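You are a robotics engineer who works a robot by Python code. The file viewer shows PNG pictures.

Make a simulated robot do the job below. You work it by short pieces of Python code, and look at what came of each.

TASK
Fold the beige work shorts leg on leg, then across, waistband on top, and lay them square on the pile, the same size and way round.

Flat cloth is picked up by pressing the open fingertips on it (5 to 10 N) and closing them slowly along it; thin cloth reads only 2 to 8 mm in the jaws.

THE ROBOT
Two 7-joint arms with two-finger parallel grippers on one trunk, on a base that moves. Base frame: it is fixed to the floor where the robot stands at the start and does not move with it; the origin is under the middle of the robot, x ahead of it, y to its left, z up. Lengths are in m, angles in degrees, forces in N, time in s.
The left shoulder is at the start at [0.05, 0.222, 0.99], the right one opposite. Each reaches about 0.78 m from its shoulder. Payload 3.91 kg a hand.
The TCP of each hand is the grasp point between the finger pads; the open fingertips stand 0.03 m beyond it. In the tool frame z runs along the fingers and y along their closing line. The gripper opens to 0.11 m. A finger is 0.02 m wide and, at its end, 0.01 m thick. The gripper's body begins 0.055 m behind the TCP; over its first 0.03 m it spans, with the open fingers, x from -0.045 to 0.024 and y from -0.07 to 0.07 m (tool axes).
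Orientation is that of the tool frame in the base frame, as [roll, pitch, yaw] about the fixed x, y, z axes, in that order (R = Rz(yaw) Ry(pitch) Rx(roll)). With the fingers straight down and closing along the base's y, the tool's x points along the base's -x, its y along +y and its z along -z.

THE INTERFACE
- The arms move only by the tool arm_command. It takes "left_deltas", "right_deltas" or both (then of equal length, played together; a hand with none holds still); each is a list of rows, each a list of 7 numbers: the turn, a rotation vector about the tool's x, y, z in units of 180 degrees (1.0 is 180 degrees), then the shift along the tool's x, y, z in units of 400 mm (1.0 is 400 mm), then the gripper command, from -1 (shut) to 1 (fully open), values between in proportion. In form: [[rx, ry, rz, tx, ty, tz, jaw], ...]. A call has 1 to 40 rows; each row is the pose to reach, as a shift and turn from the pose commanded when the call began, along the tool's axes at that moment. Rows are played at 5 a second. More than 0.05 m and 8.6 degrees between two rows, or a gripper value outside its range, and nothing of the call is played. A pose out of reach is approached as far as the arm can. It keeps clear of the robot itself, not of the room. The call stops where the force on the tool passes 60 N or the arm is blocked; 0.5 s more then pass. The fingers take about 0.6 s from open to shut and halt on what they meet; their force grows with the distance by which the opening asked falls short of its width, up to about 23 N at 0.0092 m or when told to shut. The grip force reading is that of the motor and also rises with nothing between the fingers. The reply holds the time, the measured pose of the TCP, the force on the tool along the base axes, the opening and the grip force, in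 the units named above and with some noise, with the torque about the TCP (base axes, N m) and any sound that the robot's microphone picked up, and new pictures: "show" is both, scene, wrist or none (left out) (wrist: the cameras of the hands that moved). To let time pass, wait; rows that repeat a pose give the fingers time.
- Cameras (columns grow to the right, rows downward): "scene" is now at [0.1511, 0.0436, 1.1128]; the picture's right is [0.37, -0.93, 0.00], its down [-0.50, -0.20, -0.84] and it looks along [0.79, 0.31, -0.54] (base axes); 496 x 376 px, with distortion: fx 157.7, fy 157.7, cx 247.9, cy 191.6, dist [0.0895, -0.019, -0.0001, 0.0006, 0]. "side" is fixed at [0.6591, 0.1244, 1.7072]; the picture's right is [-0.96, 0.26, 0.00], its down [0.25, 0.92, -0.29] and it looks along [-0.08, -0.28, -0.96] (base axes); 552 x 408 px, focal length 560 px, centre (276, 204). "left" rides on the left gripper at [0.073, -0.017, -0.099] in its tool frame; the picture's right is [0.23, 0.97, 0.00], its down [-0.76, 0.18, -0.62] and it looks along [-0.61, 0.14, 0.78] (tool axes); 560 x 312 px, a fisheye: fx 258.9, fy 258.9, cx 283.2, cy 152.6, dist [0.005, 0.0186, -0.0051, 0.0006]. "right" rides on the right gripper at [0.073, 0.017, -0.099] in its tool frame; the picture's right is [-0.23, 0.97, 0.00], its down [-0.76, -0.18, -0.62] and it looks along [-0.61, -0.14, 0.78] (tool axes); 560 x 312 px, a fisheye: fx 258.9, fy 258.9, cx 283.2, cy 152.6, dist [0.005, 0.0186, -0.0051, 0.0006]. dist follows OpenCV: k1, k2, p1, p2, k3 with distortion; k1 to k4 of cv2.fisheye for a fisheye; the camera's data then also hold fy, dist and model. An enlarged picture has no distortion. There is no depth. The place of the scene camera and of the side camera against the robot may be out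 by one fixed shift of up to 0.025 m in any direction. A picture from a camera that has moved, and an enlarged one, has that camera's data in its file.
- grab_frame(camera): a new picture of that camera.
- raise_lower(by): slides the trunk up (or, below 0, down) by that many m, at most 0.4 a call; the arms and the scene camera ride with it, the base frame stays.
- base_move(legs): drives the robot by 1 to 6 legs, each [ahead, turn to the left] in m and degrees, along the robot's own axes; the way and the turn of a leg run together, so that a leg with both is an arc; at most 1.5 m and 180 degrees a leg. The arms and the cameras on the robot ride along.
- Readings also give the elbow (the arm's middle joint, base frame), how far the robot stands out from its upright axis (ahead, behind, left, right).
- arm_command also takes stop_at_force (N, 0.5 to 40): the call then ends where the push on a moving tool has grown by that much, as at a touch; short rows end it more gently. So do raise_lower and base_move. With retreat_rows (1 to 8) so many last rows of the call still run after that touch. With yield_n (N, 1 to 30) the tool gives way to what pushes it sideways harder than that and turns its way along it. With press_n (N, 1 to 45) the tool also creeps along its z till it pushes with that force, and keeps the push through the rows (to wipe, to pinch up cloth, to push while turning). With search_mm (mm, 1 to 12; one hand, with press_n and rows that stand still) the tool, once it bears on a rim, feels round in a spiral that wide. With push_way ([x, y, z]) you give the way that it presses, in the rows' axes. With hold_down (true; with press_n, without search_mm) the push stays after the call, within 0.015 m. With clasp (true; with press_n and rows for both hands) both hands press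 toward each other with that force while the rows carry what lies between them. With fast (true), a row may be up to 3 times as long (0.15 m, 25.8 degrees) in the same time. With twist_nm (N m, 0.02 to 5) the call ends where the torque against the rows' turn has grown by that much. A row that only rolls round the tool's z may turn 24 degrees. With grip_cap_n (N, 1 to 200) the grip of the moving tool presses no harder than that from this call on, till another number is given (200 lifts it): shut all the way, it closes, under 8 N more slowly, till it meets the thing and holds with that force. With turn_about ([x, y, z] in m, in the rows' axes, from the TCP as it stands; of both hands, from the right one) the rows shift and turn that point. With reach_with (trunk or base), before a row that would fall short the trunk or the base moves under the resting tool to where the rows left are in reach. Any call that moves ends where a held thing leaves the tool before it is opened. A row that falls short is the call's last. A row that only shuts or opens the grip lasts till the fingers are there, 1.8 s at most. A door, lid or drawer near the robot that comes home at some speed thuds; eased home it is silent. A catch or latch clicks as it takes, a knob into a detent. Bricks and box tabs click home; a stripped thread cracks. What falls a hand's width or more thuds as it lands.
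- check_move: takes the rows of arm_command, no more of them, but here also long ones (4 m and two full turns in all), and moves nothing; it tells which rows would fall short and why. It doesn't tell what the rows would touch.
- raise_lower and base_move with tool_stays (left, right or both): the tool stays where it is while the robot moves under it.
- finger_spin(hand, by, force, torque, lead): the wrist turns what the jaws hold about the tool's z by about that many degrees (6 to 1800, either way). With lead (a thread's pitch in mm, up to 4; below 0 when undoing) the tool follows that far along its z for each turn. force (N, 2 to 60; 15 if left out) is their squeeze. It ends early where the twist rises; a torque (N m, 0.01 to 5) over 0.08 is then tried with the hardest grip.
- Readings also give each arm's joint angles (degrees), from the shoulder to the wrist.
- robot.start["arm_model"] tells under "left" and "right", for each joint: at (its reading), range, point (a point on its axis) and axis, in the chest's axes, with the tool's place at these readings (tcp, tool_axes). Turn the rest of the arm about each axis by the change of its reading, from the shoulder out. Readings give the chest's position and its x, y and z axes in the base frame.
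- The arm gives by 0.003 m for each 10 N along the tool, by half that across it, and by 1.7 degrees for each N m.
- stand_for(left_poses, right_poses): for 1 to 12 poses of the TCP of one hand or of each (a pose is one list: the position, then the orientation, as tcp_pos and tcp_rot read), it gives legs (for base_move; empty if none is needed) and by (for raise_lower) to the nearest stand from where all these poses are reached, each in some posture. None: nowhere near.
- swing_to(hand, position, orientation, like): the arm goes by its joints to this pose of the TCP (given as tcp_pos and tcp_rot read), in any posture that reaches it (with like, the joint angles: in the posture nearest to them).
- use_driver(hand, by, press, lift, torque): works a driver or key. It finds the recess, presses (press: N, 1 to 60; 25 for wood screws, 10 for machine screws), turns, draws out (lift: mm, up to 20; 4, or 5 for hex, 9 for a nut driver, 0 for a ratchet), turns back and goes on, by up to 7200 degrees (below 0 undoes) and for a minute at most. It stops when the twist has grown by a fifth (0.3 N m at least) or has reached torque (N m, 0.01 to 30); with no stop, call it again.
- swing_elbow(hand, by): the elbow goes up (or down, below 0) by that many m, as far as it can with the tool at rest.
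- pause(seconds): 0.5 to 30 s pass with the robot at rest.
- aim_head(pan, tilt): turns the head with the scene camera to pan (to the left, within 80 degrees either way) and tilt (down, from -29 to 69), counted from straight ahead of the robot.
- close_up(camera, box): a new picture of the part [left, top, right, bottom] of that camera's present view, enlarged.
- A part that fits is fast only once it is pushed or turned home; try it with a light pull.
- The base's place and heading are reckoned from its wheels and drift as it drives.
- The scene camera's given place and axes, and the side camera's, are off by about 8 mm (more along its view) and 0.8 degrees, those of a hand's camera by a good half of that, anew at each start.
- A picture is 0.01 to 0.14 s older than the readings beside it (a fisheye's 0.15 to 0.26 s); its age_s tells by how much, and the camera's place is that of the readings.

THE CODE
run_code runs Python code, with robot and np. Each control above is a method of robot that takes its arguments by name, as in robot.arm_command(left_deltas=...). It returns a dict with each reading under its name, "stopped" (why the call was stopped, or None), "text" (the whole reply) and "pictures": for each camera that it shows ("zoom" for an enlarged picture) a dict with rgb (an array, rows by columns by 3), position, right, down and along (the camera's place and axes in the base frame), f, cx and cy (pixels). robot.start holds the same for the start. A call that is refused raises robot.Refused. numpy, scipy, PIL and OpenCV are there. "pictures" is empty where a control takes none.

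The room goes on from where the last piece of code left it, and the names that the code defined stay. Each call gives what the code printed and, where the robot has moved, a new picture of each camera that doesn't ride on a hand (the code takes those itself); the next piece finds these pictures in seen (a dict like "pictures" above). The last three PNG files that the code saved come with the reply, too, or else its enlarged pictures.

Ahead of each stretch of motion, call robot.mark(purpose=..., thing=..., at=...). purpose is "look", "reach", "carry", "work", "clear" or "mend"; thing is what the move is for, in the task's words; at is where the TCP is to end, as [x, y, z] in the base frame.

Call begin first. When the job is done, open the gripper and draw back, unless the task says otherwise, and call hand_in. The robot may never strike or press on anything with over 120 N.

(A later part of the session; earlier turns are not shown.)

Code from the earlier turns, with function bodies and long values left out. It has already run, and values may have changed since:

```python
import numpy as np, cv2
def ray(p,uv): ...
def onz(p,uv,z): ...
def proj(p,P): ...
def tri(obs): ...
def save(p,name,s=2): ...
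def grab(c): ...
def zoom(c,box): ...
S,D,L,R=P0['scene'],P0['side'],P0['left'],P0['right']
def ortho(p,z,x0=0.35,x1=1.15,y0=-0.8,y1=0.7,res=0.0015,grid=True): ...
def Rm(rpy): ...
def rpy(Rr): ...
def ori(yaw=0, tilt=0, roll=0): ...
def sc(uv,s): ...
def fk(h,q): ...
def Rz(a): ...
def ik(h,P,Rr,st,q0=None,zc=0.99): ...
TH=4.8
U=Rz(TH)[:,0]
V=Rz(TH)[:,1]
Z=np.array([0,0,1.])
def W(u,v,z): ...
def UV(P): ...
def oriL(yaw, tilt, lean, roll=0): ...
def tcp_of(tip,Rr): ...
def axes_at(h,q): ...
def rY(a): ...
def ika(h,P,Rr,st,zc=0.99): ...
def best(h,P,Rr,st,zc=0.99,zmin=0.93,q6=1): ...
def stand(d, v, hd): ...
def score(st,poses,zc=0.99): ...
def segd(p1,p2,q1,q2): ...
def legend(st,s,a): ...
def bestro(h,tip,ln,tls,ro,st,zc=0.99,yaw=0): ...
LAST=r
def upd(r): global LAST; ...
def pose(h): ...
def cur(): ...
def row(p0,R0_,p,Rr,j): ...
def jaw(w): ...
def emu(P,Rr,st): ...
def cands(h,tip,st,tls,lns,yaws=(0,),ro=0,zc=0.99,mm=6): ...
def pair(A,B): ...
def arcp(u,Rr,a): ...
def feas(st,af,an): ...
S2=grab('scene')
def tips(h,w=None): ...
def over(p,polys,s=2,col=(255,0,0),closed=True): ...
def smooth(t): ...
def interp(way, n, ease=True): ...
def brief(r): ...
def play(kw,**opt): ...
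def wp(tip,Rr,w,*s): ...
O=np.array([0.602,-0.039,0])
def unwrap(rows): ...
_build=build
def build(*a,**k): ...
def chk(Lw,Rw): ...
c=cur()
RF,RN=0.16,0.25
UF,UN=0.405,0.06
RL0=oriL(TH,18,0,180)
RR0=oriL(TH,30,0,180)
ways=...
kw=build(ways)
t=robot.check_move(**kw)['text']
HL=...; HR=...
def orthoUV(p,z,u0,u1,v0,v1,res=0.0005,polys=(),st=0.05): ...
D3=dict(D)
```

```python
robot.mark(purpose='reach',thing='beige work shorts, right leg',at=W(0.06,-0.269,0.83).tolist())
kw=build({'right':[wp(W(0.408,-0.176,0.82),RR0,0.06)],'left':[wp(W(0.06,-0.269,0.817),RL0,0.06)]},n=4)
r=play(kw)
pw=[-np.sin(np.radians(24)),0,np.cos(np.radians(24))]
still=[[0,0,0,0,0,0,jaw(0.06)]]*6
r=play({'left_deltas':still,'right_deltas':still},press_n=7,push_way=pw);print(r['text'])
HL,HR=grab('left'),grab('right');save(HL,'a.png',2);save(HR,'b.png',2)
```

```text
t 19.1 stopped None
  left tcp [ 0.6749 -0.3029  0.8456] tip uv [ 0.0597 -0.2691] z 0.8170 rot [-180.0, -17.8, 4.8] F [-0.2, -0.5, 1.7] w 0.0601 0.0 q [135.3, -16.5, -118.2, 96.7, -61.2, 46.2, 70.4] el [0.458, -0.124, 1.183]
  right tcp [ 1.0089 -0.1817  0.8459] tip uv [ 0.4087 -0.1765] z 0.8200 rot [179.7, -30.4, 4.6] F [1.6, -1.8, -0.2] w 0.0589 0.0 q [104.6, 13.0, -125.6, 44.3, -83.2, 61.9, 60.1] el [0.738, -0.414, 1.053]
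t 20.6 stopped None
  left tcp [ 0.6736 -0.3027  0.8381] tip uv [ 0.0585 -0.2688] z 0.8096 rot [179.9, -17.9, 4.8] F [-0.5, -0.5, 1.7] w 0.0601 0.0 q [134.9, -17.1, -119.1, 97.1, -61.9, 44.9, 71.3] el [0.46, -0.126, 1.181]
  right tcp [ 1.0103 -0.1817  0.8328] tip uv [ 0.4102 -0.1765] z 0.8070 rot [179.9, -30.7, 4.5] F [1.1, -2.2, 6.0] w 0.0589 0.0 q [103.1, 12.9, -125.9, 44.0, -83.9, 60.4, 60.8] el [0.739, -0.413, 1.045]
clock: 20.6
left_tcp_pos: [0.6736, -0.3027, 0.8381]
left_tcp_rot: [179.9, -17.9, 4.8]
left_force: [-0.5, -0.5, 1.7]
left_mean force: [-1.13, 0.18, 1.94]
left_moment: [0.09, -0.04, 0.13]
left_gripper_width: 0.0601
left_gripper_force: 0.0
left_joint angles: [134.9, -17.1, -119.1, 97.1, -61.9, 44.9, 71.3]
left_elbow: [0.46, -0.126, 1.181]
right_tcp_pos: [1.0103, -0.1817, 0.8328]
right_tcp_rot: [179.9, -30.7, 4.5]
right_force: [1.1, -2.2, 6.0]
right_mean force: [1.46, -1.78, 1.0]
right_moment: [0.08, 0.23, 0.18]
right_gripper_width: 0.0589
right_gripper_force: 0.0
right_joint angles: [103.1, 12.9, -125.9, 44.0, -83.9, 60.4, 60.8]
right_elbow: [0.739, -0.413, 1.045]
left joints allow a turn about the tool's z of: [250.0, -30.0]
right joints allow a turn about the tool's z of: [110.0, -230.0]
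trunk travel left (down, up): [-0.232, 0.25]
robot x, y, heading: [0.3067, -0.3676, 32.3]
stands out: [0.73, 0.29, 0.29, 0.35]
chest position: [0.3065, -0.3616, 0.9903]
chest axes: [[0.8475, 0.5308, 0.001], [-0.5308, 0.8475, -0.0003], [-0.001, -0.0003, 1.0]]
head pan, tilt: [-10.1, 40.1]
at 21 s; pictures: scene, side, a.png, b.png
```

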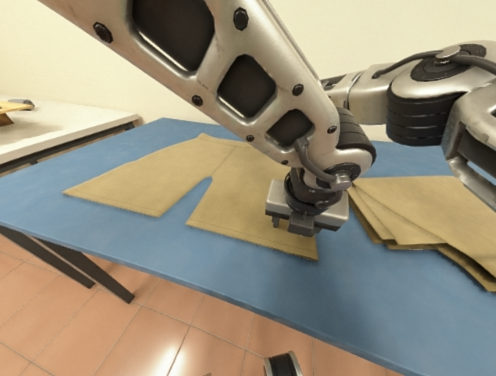

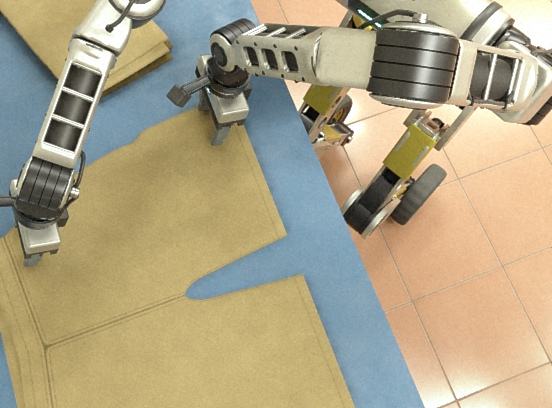

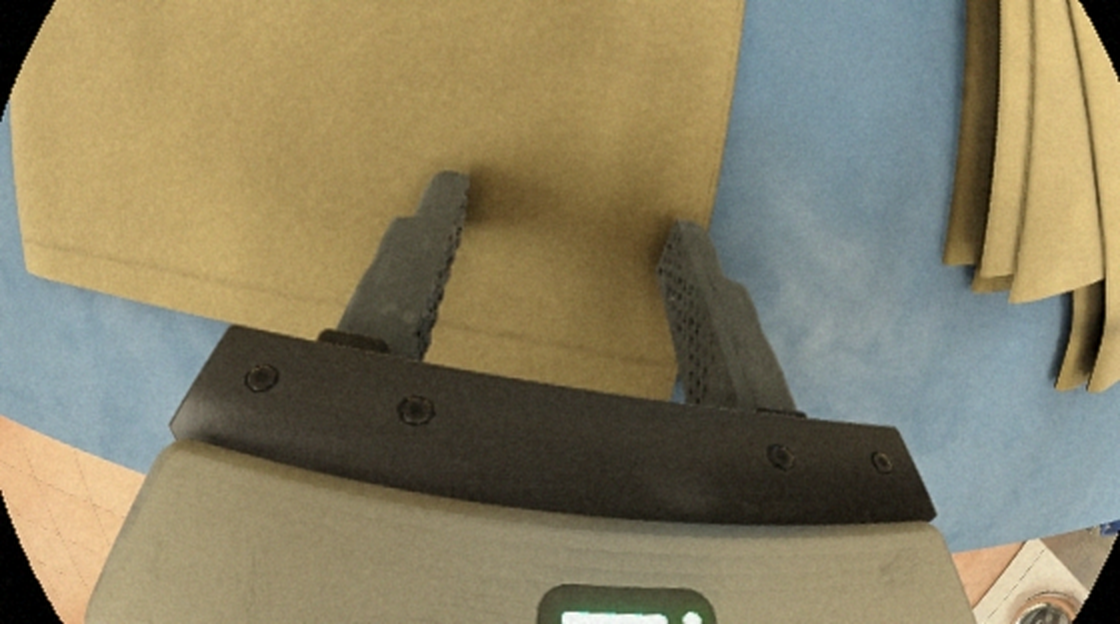

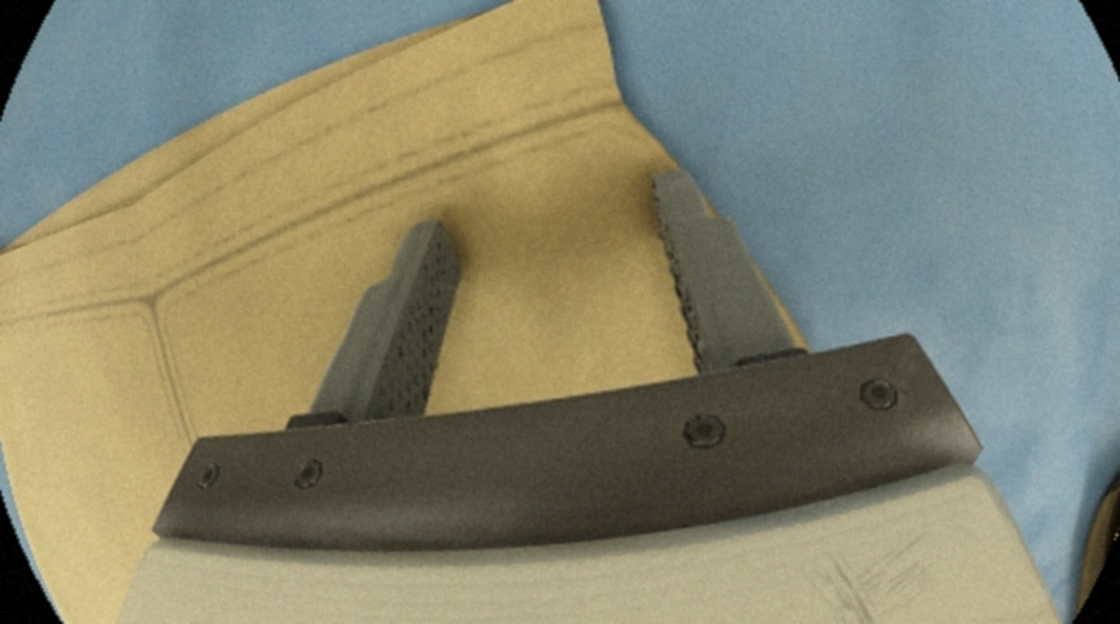

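```python
ZT=0.80
robot.mark(purpose='work',thing='beige work shorts, right leg',at=W(0.06,-0.24,0.833).tolist())
rows=[[0,0,0,0,0,0,jaw(0.06)]]*7+[[0,0,0,0,-min(0.028,0.003*i)/0.4,0,jaw(0.06-0.006*i)] for i in range(1,11)]
rows+= [rows[-1]]*2
r=play({'left_deltas':rows,'right_deltas':rows},press_n=8,push_way=pw)
HL,HR=grab('left'),grab('right');save(HL,'a.png',2);save(HR,'b.png',2)
```

```text
t 24.8 stopped None
  left tcp [ 0.6718 -0.2754  0.8343] tip uv [ 0.0592 -0.2414] z 0.8058 rot [180.0, -18.4, 5.0] F [2.2, -1.7, 6.2] w 0.0106 21.2 q [134.9, -13.6, -121.8, 100.6, -64.0, 42.5, 71.0] el [0.455, -0.109, 1.184]
  right tcp [ 1.0086 -0.1547  0.8327] tip uv [ 0.4109 -0.1496] z 0.8069 rot [179.7, -30.8, 4.4] F [-1.0, -4.7, 8.3] w 0.0085 6.1 q [99.3, 5.9, -124.2, 32.0, -82.4, 62.5, 56.5] el [0.726, -0.378, 1.027]
at 25 s; pictures: scene, side, a.png, b.png
```

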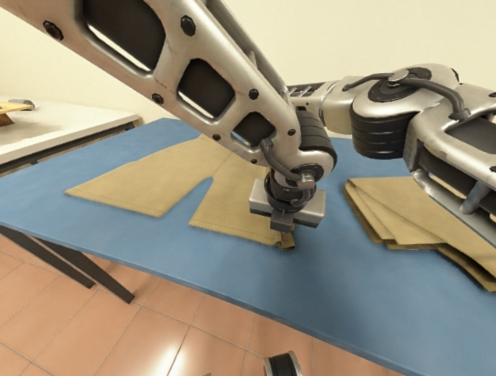

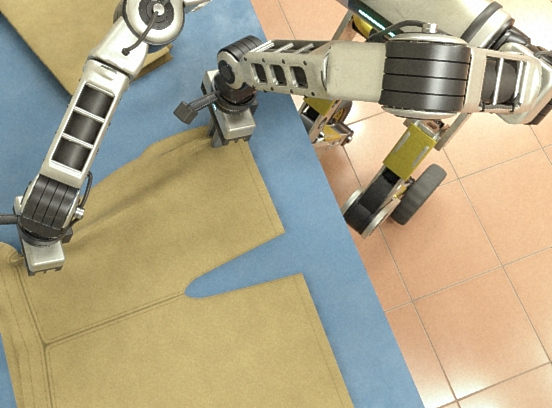

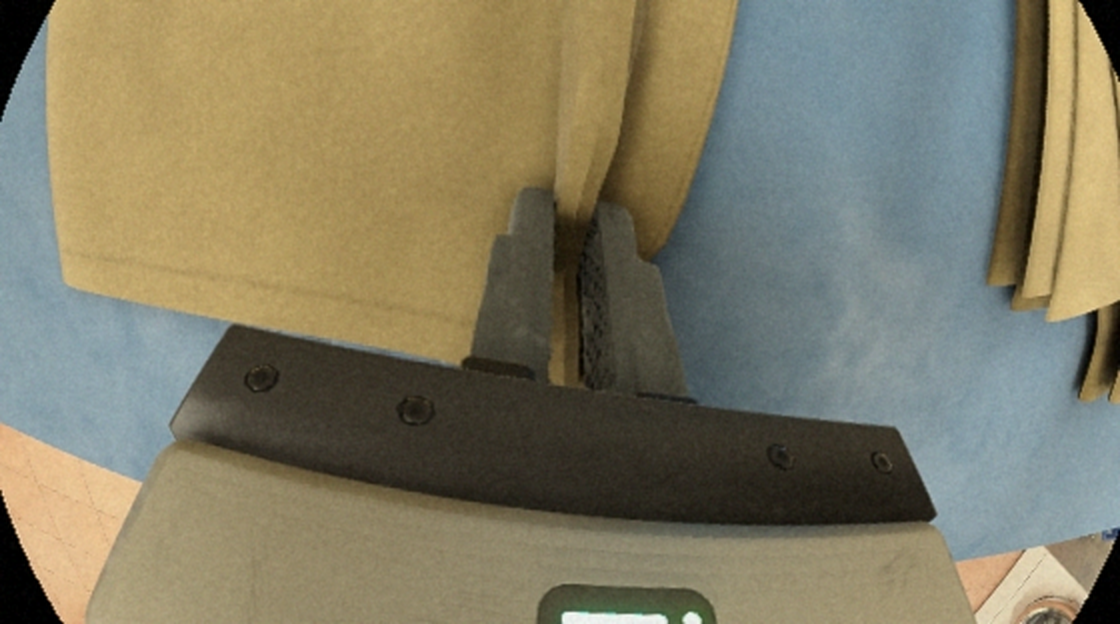

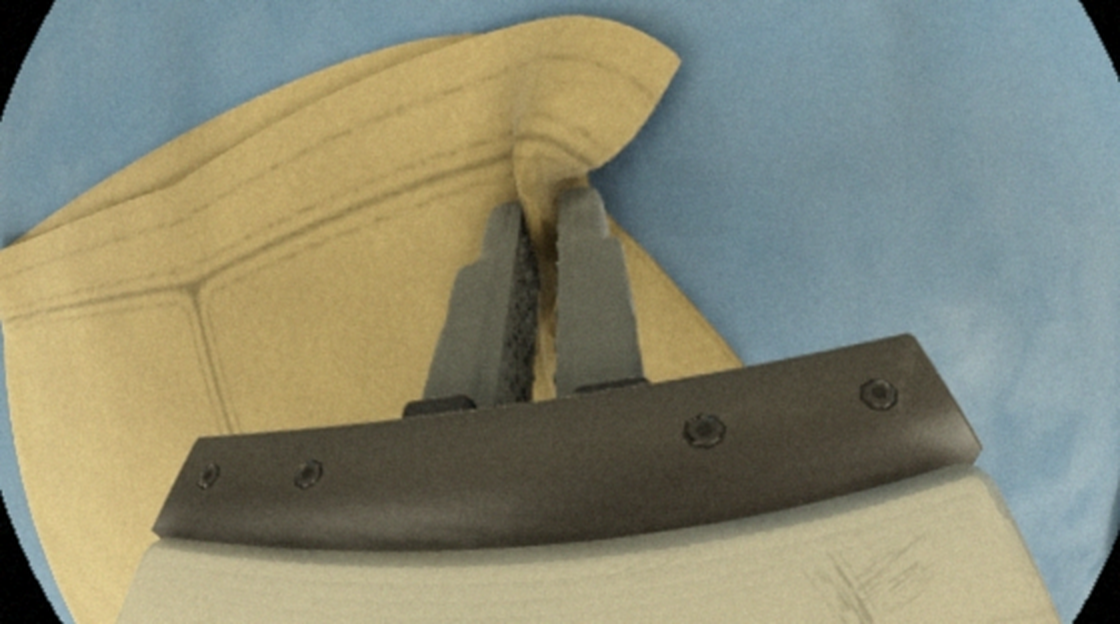

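```python
RF,RN=0.149,0.241;UF,UN=0.411,0.059
def arcp(u,Rr,a,k=0.88): return W(u,-Rr*np.cos(np.radians(a)),ZT+0.006+k*Rr*np.sin(np.radians(a)))
ways={'right':[wp(arcp(UF,RF,a),oriL(TH,t,l,180),0,s) for a,t,l,s in ((22,33,-4,0.33),(45,37,-10,0.66),(70,41,-17,1))],
      'left':[wp(arcp(UN,RN,a),oriL(TH,t,l,180),0,s) for a,t,l,s in ((22,18,2,0.33),(45,19,8,0.66),(72,20,15,1))]}
kw=build(ways,n=16);t=robot.check_move(**kw)['text'];print(t)
if 'every row' in t:
    robot.mark(purpose='work',thing='beige work shorts, leg on leg',at=ways['left'][-1][0].tolist())
    r=play(kw)
    HL,HR=grab('left'),grab('right');save(HL,'a.png',2);save(HR,'b.png',2)
```

```text
every row is in reach
t 28.5 stopped None
  left tcp [ 0.6575 -0.1015  1.0302] tip uv [ 0.0601 -0.0741] z 1.0028 rot [164.4, -18.8, 10.1] F [-0.3, 0.5, -0.5] w 0.0106 20.5 q [136.4, 27.9, -110.1, 94.8, -48.6, 67.4, 35.2] el [0.329, 0.06, 1.183]
  right tcp [ 0.9976 -0.0631  0.9444] tip uv [ 0.4117 -0.0504] z 0.9226 rot [-157.8, -38.4, -9.4] F [0.1, -2.4, -2.3] w 0.0036 23.1 q [103.0, -5.5, -117.5, 16.1, -81.6, 57.1, 59.3] el [0.688, -0.33, 1.048]
at 29 s; pictures: scene, side, a.png, b.png
```

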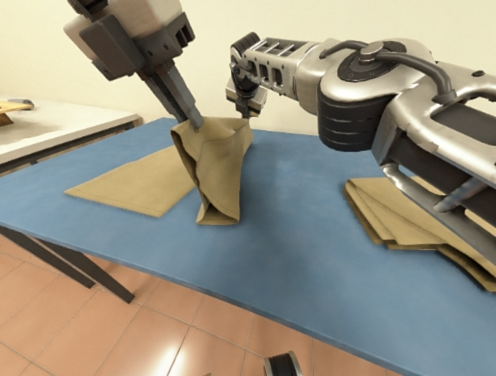

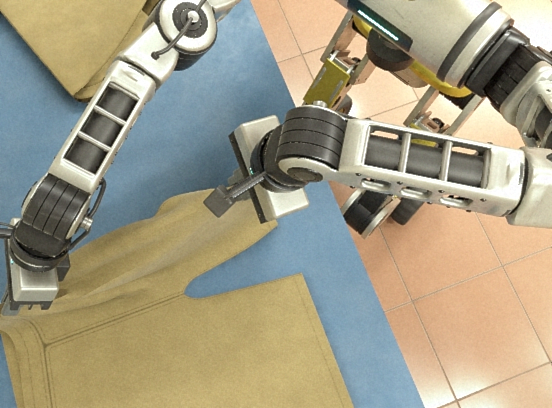

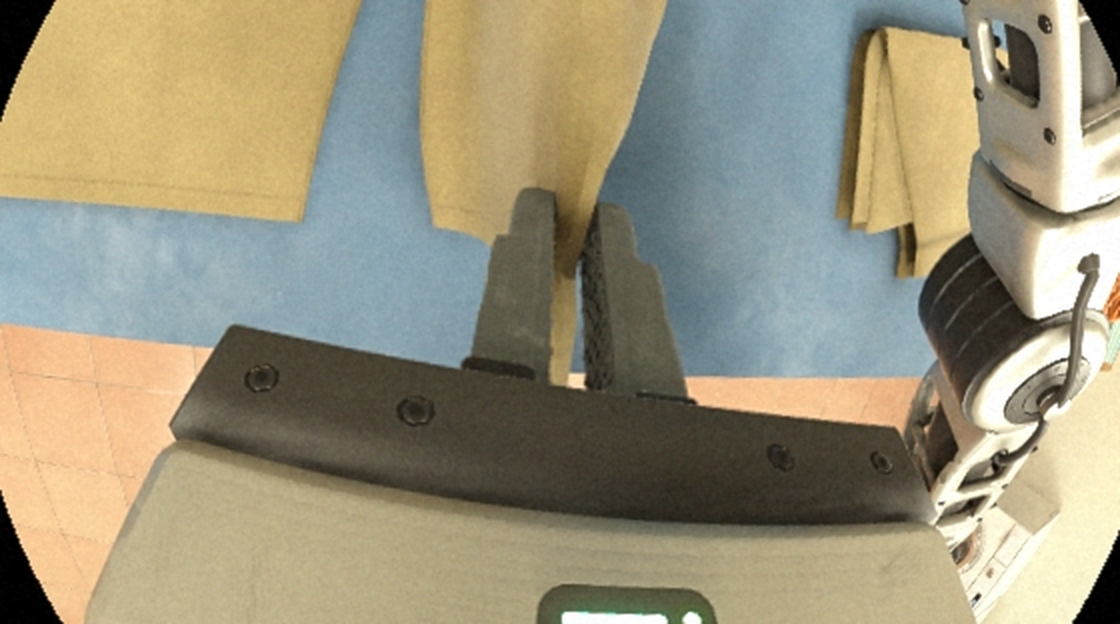

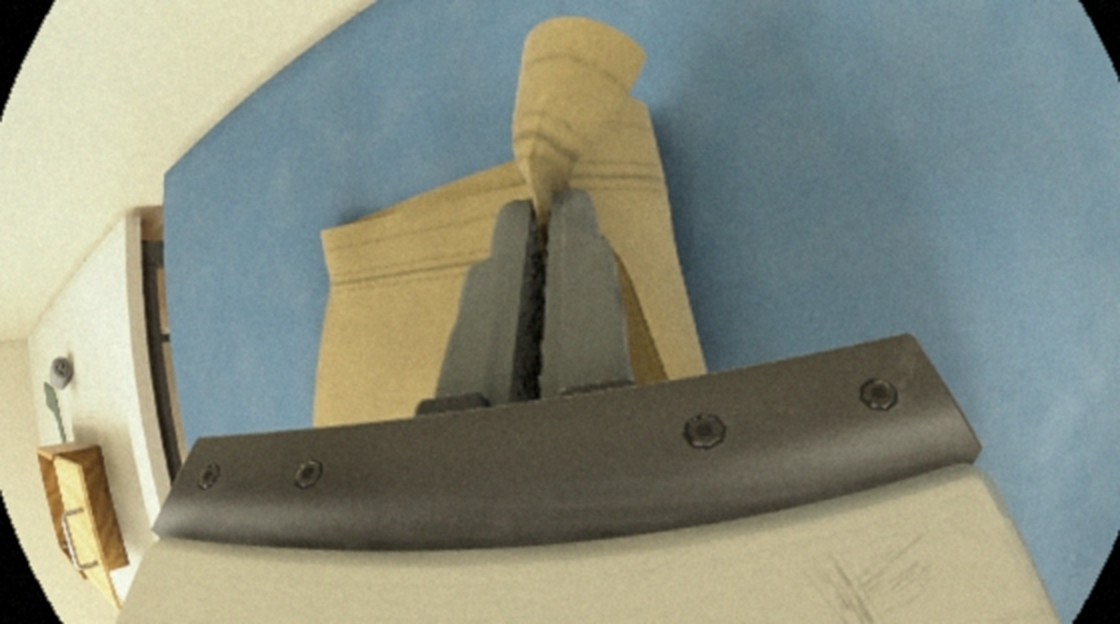

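```python
save(zoom('scene',[140,95,300,235]),'a.png',2)
save(zoom('right',[200,0,380,170]),'b.png',1.5)
c=cur();sm=(c[0],c[1],57+TH);s1=legend(sm,0.13,0);print(UV([s1[0],s1[1],0]))
ww=[(sm,70,(41,-17),(20,15)),(s1,70,(41,-17),(20,15)),(s1,95,(38,-10),(20,18)),(s1,120,(35,0),(22,22)),(s1,150,(35,12),(25,28)),(s1,180,(35,22),(28,35))]
print(chk([(arcp(UN,RN,a+2*(a==70)),oriL(TH,*o,180),s_) for s_,a,_,o in ww],[(arcp(UF,RF,a),oriL(TH,*o,180),s_) for s_,a,o,_ in ww]))
```

```text
[-0.25085816 -0.19371868]
every row is in reach
at 30 s; pictures: scene, side, a.png, b.png
```

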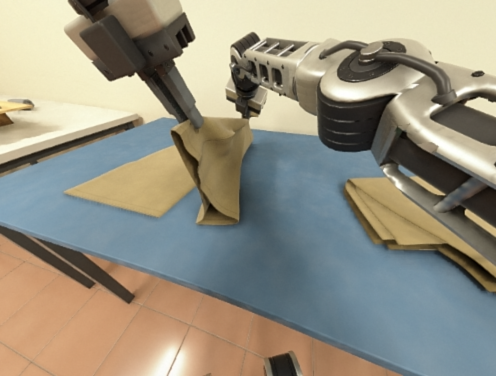

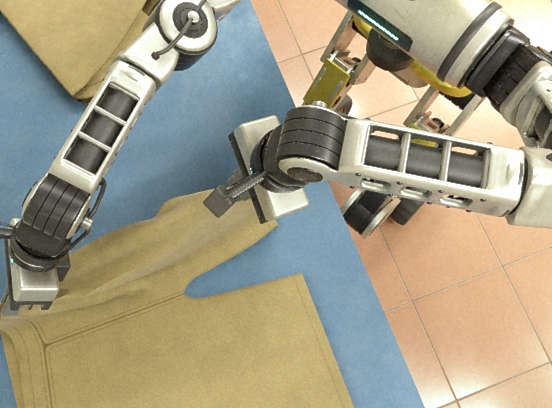

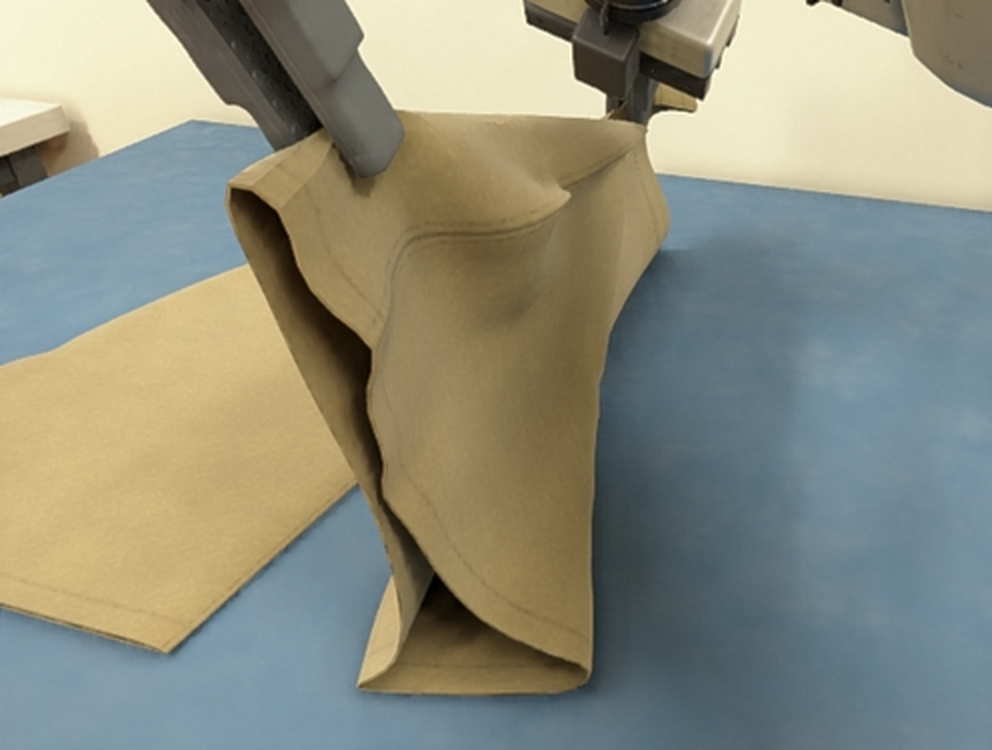

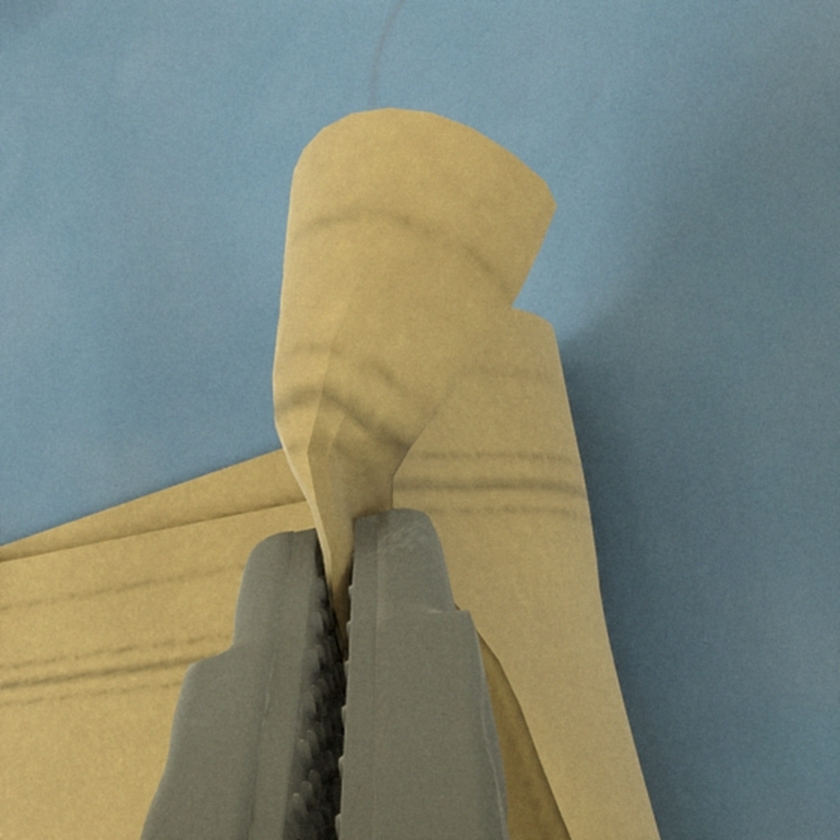

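```python
robot.mark(purpose='work',thing='beige work shorts, leg on leg',at=LAST['left_tcp_pos'])
r=upd(robot.base_move(legs=[[0,29.5],[0.13,0]],tool_stays='both'));brief(r);c=cur();print(c,UV([c[0],c[1],0]),r['chest position'])
HL,HR=grab('left'),grab('right');save(HL,'a.png',2);save(HR,'b.png',2)
```

```text
t 39.0 stopped stopped in leg 2: the robot was blocked (the scanner: something stands in the base's way); the commanded pose is now the measured one
  left tcp [ 0.6592 -0.1005  1.0307] tip uv [ 0.0618 -0.0735] z 1.0034 rot [164.0, -18.7, 9.9] F [0.5, 1.4, -0.7] w 0.0106 21.0 q [130.8, -5.7, -94.7, 76.2, -42.8, 68.1, 25.2] el [0.316, 0.02, 1.181]
  right tcp [ 0.9981 -0.063   0.9441] tip uv [ 0.4121 -0.0503] z 0.9222 rot [-158.2, -38.2, -8.9] F [2.1, -1.4, -1.7] w 0.0036 22.8 q [145.0, 62.8, -144.2, 97.7, -109.0, 66.3, 96.3] el [0.833, -0.4, 1.101]
(0.3418, -0.3013, 62.0) [-0.28123614 -0.2396071 ] [0.339, -0.3025, 0.9903]
at 39 s; pictures: scene, side, a.png, b.png
```

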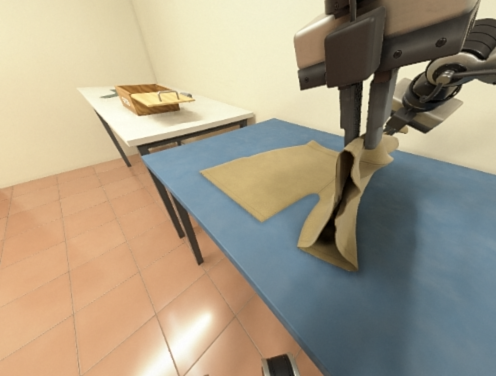

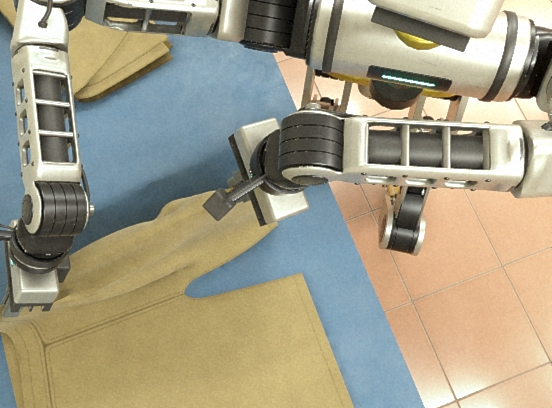

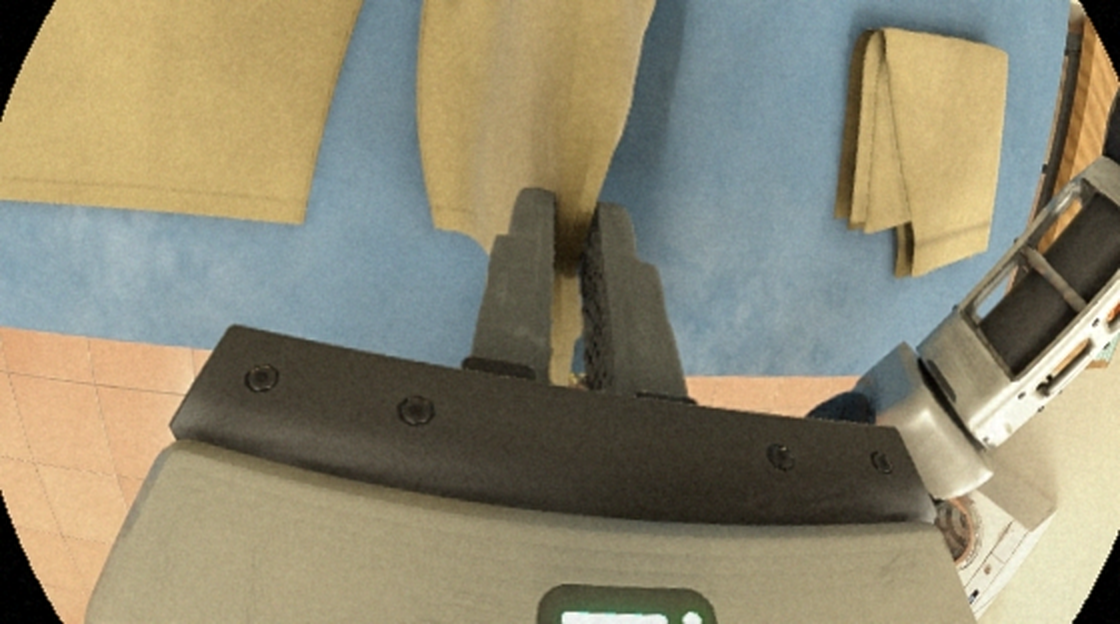

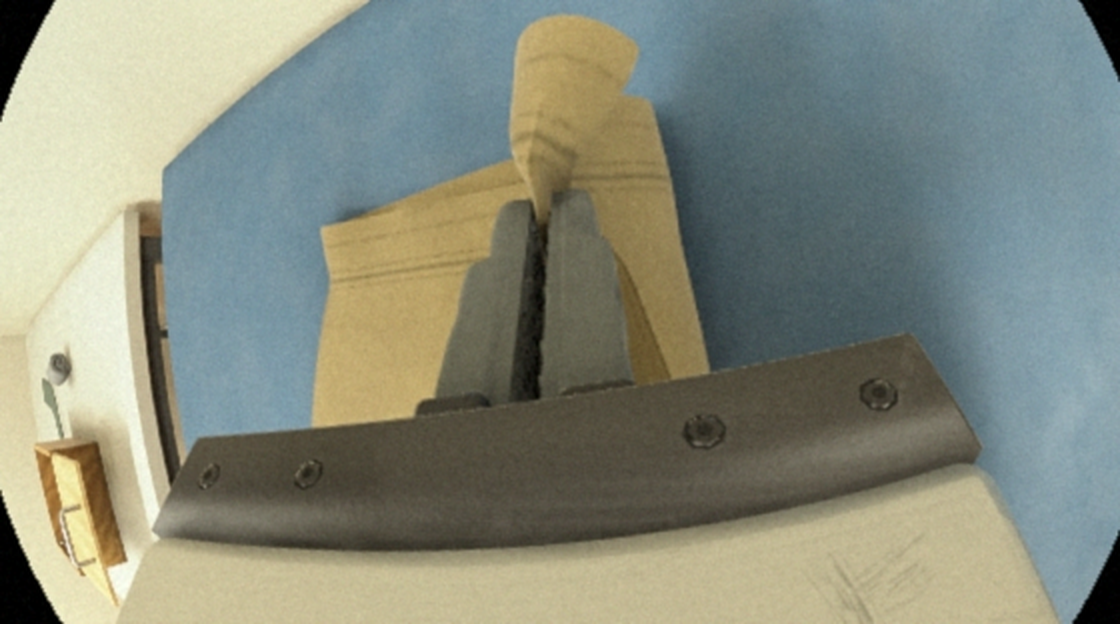

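```python
print(r['text'])
for sN in (c,(c[0],c[1],c[2]+10)):
  for eR,eL in (((35,22),(28,35)),((40,10),(32,25)),((42,0),(35,15)),((42,-10),(35,15))):
    ww=[(sN,70,(41,-17),(20,15)),(sN,95,(40,-14),(22,15)),(sN,120,(40,-10),(24,15)),(sN,150,((40+eR[0])/2,(eR[1]-10)/2),((24+eL[0])/2,(15+eL[1])/2)),(sN,180,eR,eL)]
    print(sN[2],eR,eL,chk([(arcp(UN,RN,a+2*(a==70)),oriL(TH,*o,180),s_) for s_,a,_,o in ww],[(arcp(UF,RF,a),oriL(TH,*o,180),s_) for s_,a,o,_ in ww]))
save(zoom('side',[260,0,552,260]),'a.png',2)
```

```text
clock: 39.0
left_tcp_pos: [0.6592, -0.1005, 1.0307]
left_tcp_rot: [164.0, -18.7, 9.9]
left_force: [0.5, 1.4, -0.7]
left_moment: [-0.27, -0.01, -0.07]
left_gripper_width: 0.0106
left_gripper_force: 21.0
left_joint angles: [130.8, -5.7, -94.7, 76.2, -42.8, 68.1, 25.2]
left_elbow: [0.316, 0.02, 1.181]
right_tcp_pos: [0.9981, -0.063, 0.9441]
right_tcp_rot: [-158.2, -38.2, -8.9]
right_force: [2.1, -1.4, -1.7]
right_moment: [-0.05, 0.39, 0.3]
right_gripper_width: 0.0036
right_gripper_force: 22.8
right_joint angles: [145.0, 62.8, -144.2, 97.7, -109.0, 66.3, 96.3]
right_elbow: [0.833, -0.4, 1.101]
trunk travel left (down, up): [-0.232, 0.25]
robot x, y, heading: [0.3418, -0.3013, 62.0]
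stands out: [0.55, 0.29, 0.29, 0.55]
chest position: [0.339, -0.3025, 0.9903]
chest axes: [[0.4724, 0.8814, -0.0001], [-0.8814, 0.4724, 0.0], [0.0001, 0.0, 1.0]]
head pan, tilt: [-10.1, 40.1]
stops so far: 1
stopped in leg 2: the robot was blocked (the scanner: something stands in the base's way); the commanded pose is now the measured one
62.0 (35, 22) (28, 35) right hand would fall short: row 5 (row 5: the arm is stretched; short by 0.067 m and 15.0 degrees; no clear posture reaches the last pose from here; it does with the base 0.1 m ahead and 0.0 to the left; with reach_with the robot looks for a place from which the rows are in reach)
62.0 (40, 10) (32, 25) right hand would fall short: row 5 (row 5: the arm is stretched; short by 0.026 m and 3.0 degrees; no clear posture reaches the last pose from here; it does with the base 0.1 m ahead and 0.0 to the left; it does with the tool turned by [23.0, 5.0, 19.0] degrees about the base axes; with reach_with the robot looks for a place from which the rows are in reach)
62.0 (42, 0) (35, 15) every row is in reach
62.0 (42, -10) (35, 15) every row is in reach
72.0 (35, 22) (28, 35) left hand would fall short: row 4, 5 (row 4: joint 2 at its end (1 is at the shoulder); short by 0.021 m and 2.0 degrees; no clear posture reaches the last pose from here; it does with the base 0.1 m ahead and 0.0 to the left; it does with the tool turned by [18.0, -13.0, 20.0] degrees about the base axes; with reach_with the robot looks for a place from which the rows are in reach)
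right hand would fall short: row 5 (row 5: the arm is stretched; short by 0.022 m and 5.0 degrees; no clear posture reaches the last pose from here; it does with the base 0.1 m ahead and 0.0 to the left; it does with the tool turned by [25.0, 4.0, 16.0] degrees about the base axes; with reach_with the robot looks for a place from which the rows are in reach)
72.0 (40, 10) (32, 25) left hand would fall short: row 5 (row 5: the arm is stretched; short by 0.029 m and 2.0 degrees; no clear posture reaches the last pose from here; it does with the base 0.1 m ahead and 0.0 to the left; it does with the tool turned by [26.0, 4.0, 14.0] degrees about the base axes; with reach_with the robot looks for a place from which the rows are in reach)
72.0 (42, 0) (35, 15) every row is in reach
72.0 (42, -10) (35, 15) every row is in reach
at 39 s; pictures: scene, side, a.png
```

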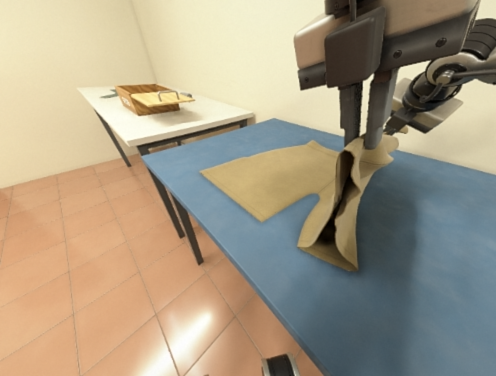

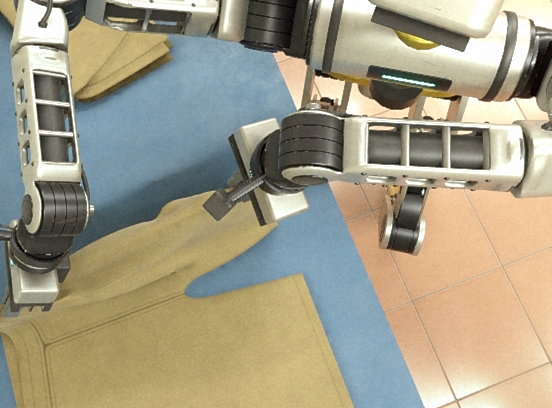

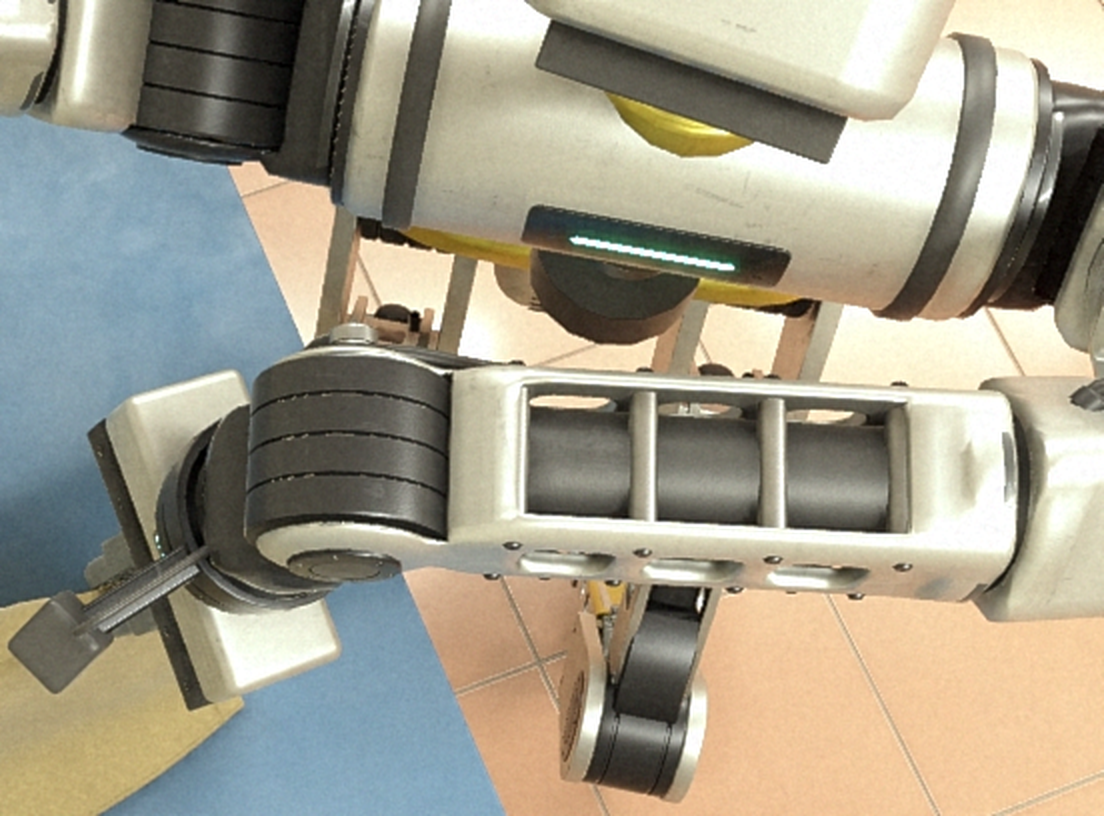

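```python
RF,RN=0.156,0.243
def arcp(u,Rr,a,k=0.9): return W(u,-Rr*np.cos(np.radians(a)),ZT+0.016+k*Rr*np.sin(np.radians(a)))
ways={'right':[wp(arcp(UF,RF,a,0.86),oriL(TH,t,l,180),0,s) for a,t,l,s in ((98,39,-12,0.25),(125,39,-8,0.5),(153,40,-5,0.75),(180,41,-3,1))],
      'left':[wp(arcp(UN,RN,a,0.86),oriL(TH,t,l,180),0,s) for a,t,l,s in ((98,22,15,0.25),(125,24,15,0.5),(153,28,13,0.75),(180,32,10,1))]}
kw=build(ways,n=22);t=robot.check_move(**kw)['text'];print(t)
if 'every row' in t:
    robot.mark(purpose='work',thing='beige work shorts, leg on leg',at=ways['left'][-1][0].tolist())
    r=play(kw)
    HL,HR=grab('left'),grab('right');save(HL,'a.png',2);save(HR,'b.png',2);save(zoom('scene',[180,110,400,270]),'c.png',2)
```

```text
every row is in reach
t 43.8 stopped None
  left tcp [0.6237 0.2109 0.8416] tip uv [0.0584 0.2428] z 0.8165 rot [168.4, -31.5, 10.9] F [1.6, -0.8, -0.1] w 0.0105 20.8 q [99.0, 14.9, -105.2, 62.0, -58.0, 54.0, -16.1] el [0.253, 0.129, 1.031]
  right tcp [0.9779 0.1474 0.8415] tip uv [0.41   0.1557] z 0.8190 rot [-175.4, -41.3, 1.8] F [0.0, -1.6, 3.0] w 0.0038 22.9 q [97.5, 16.3, -121.5, 32.0, -101.6, 66.6, 81.4] el [0.754, -0.14, 1.018]
at 44 s; pictures: scene, side, a.png, b.png, c.png
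```

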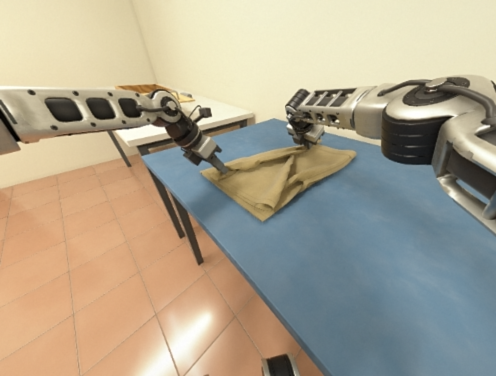

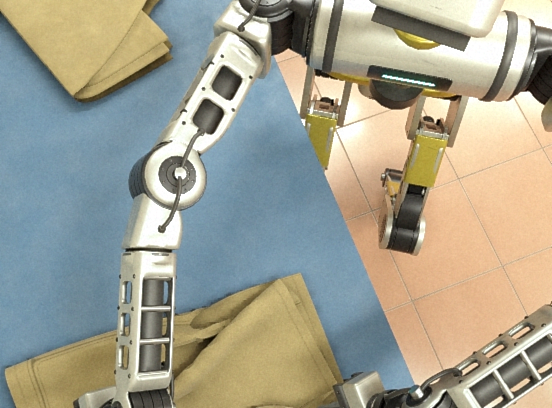

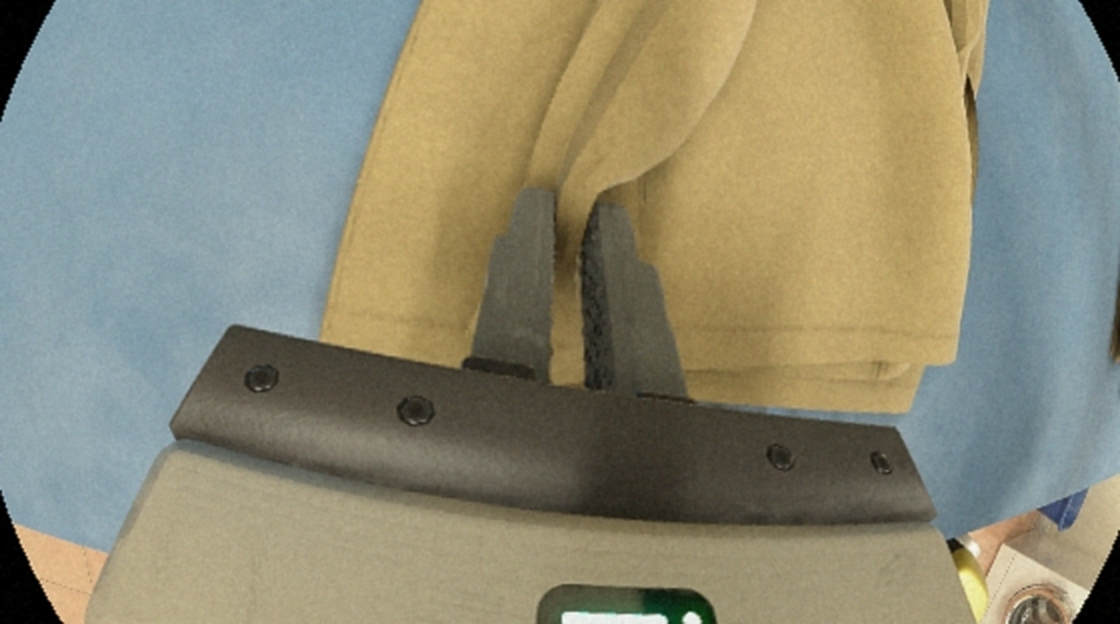

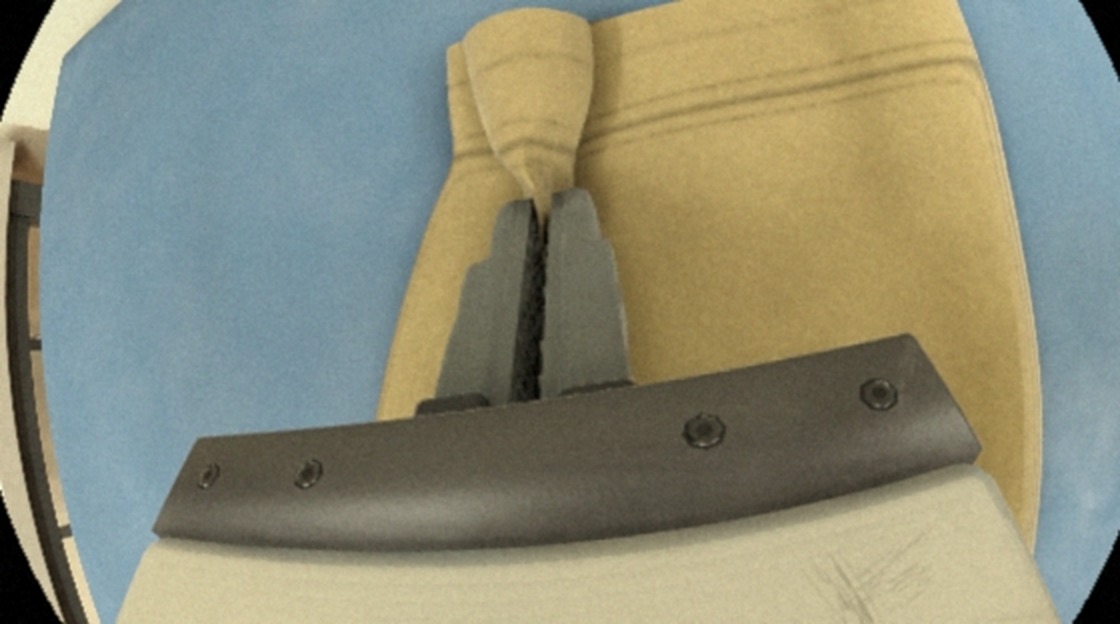

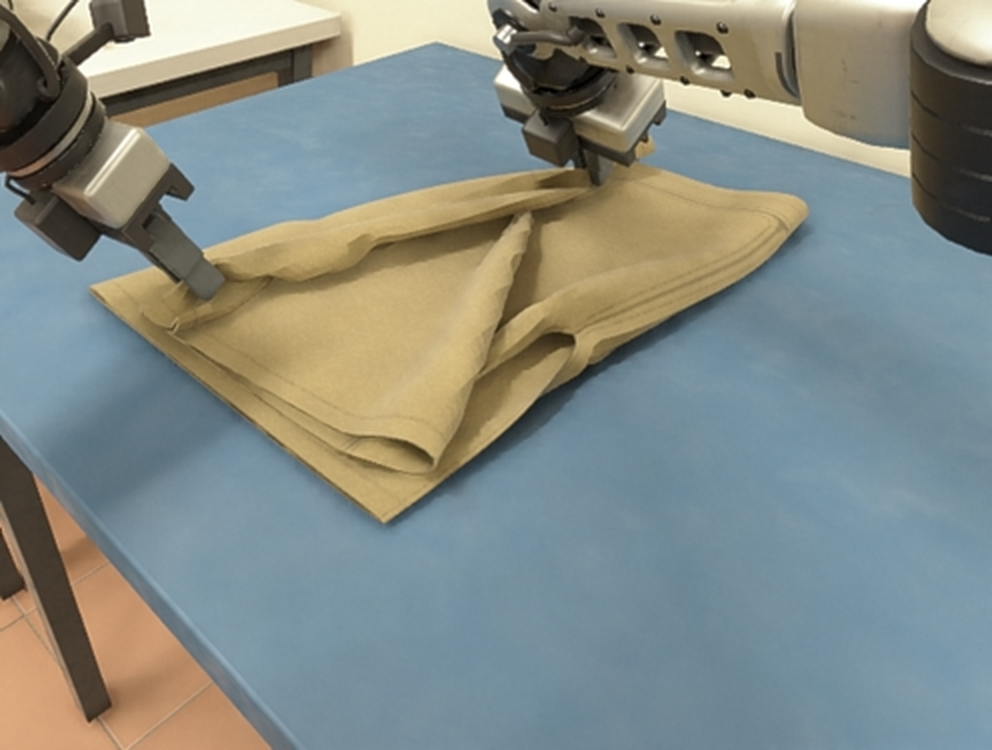

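```python
save(orthoUV(HL,0.806,-0.1,0.25,-0.1,0.4,polys=tips('left')),'a.png',1)
save(orthoUV(HR,0.806,0.25,0.55,-0.1,0.35,polys=tips('right')),'b.png',1)
zz=zoom('scene',[180,110,400,270])
save(orthoUV(zz,0.81,-0.1,0.55,-0.15,0.4,res=0.0007),'c.png',1)
```

```text
at 44 s; pictures: a.png, b.png, c.png
```

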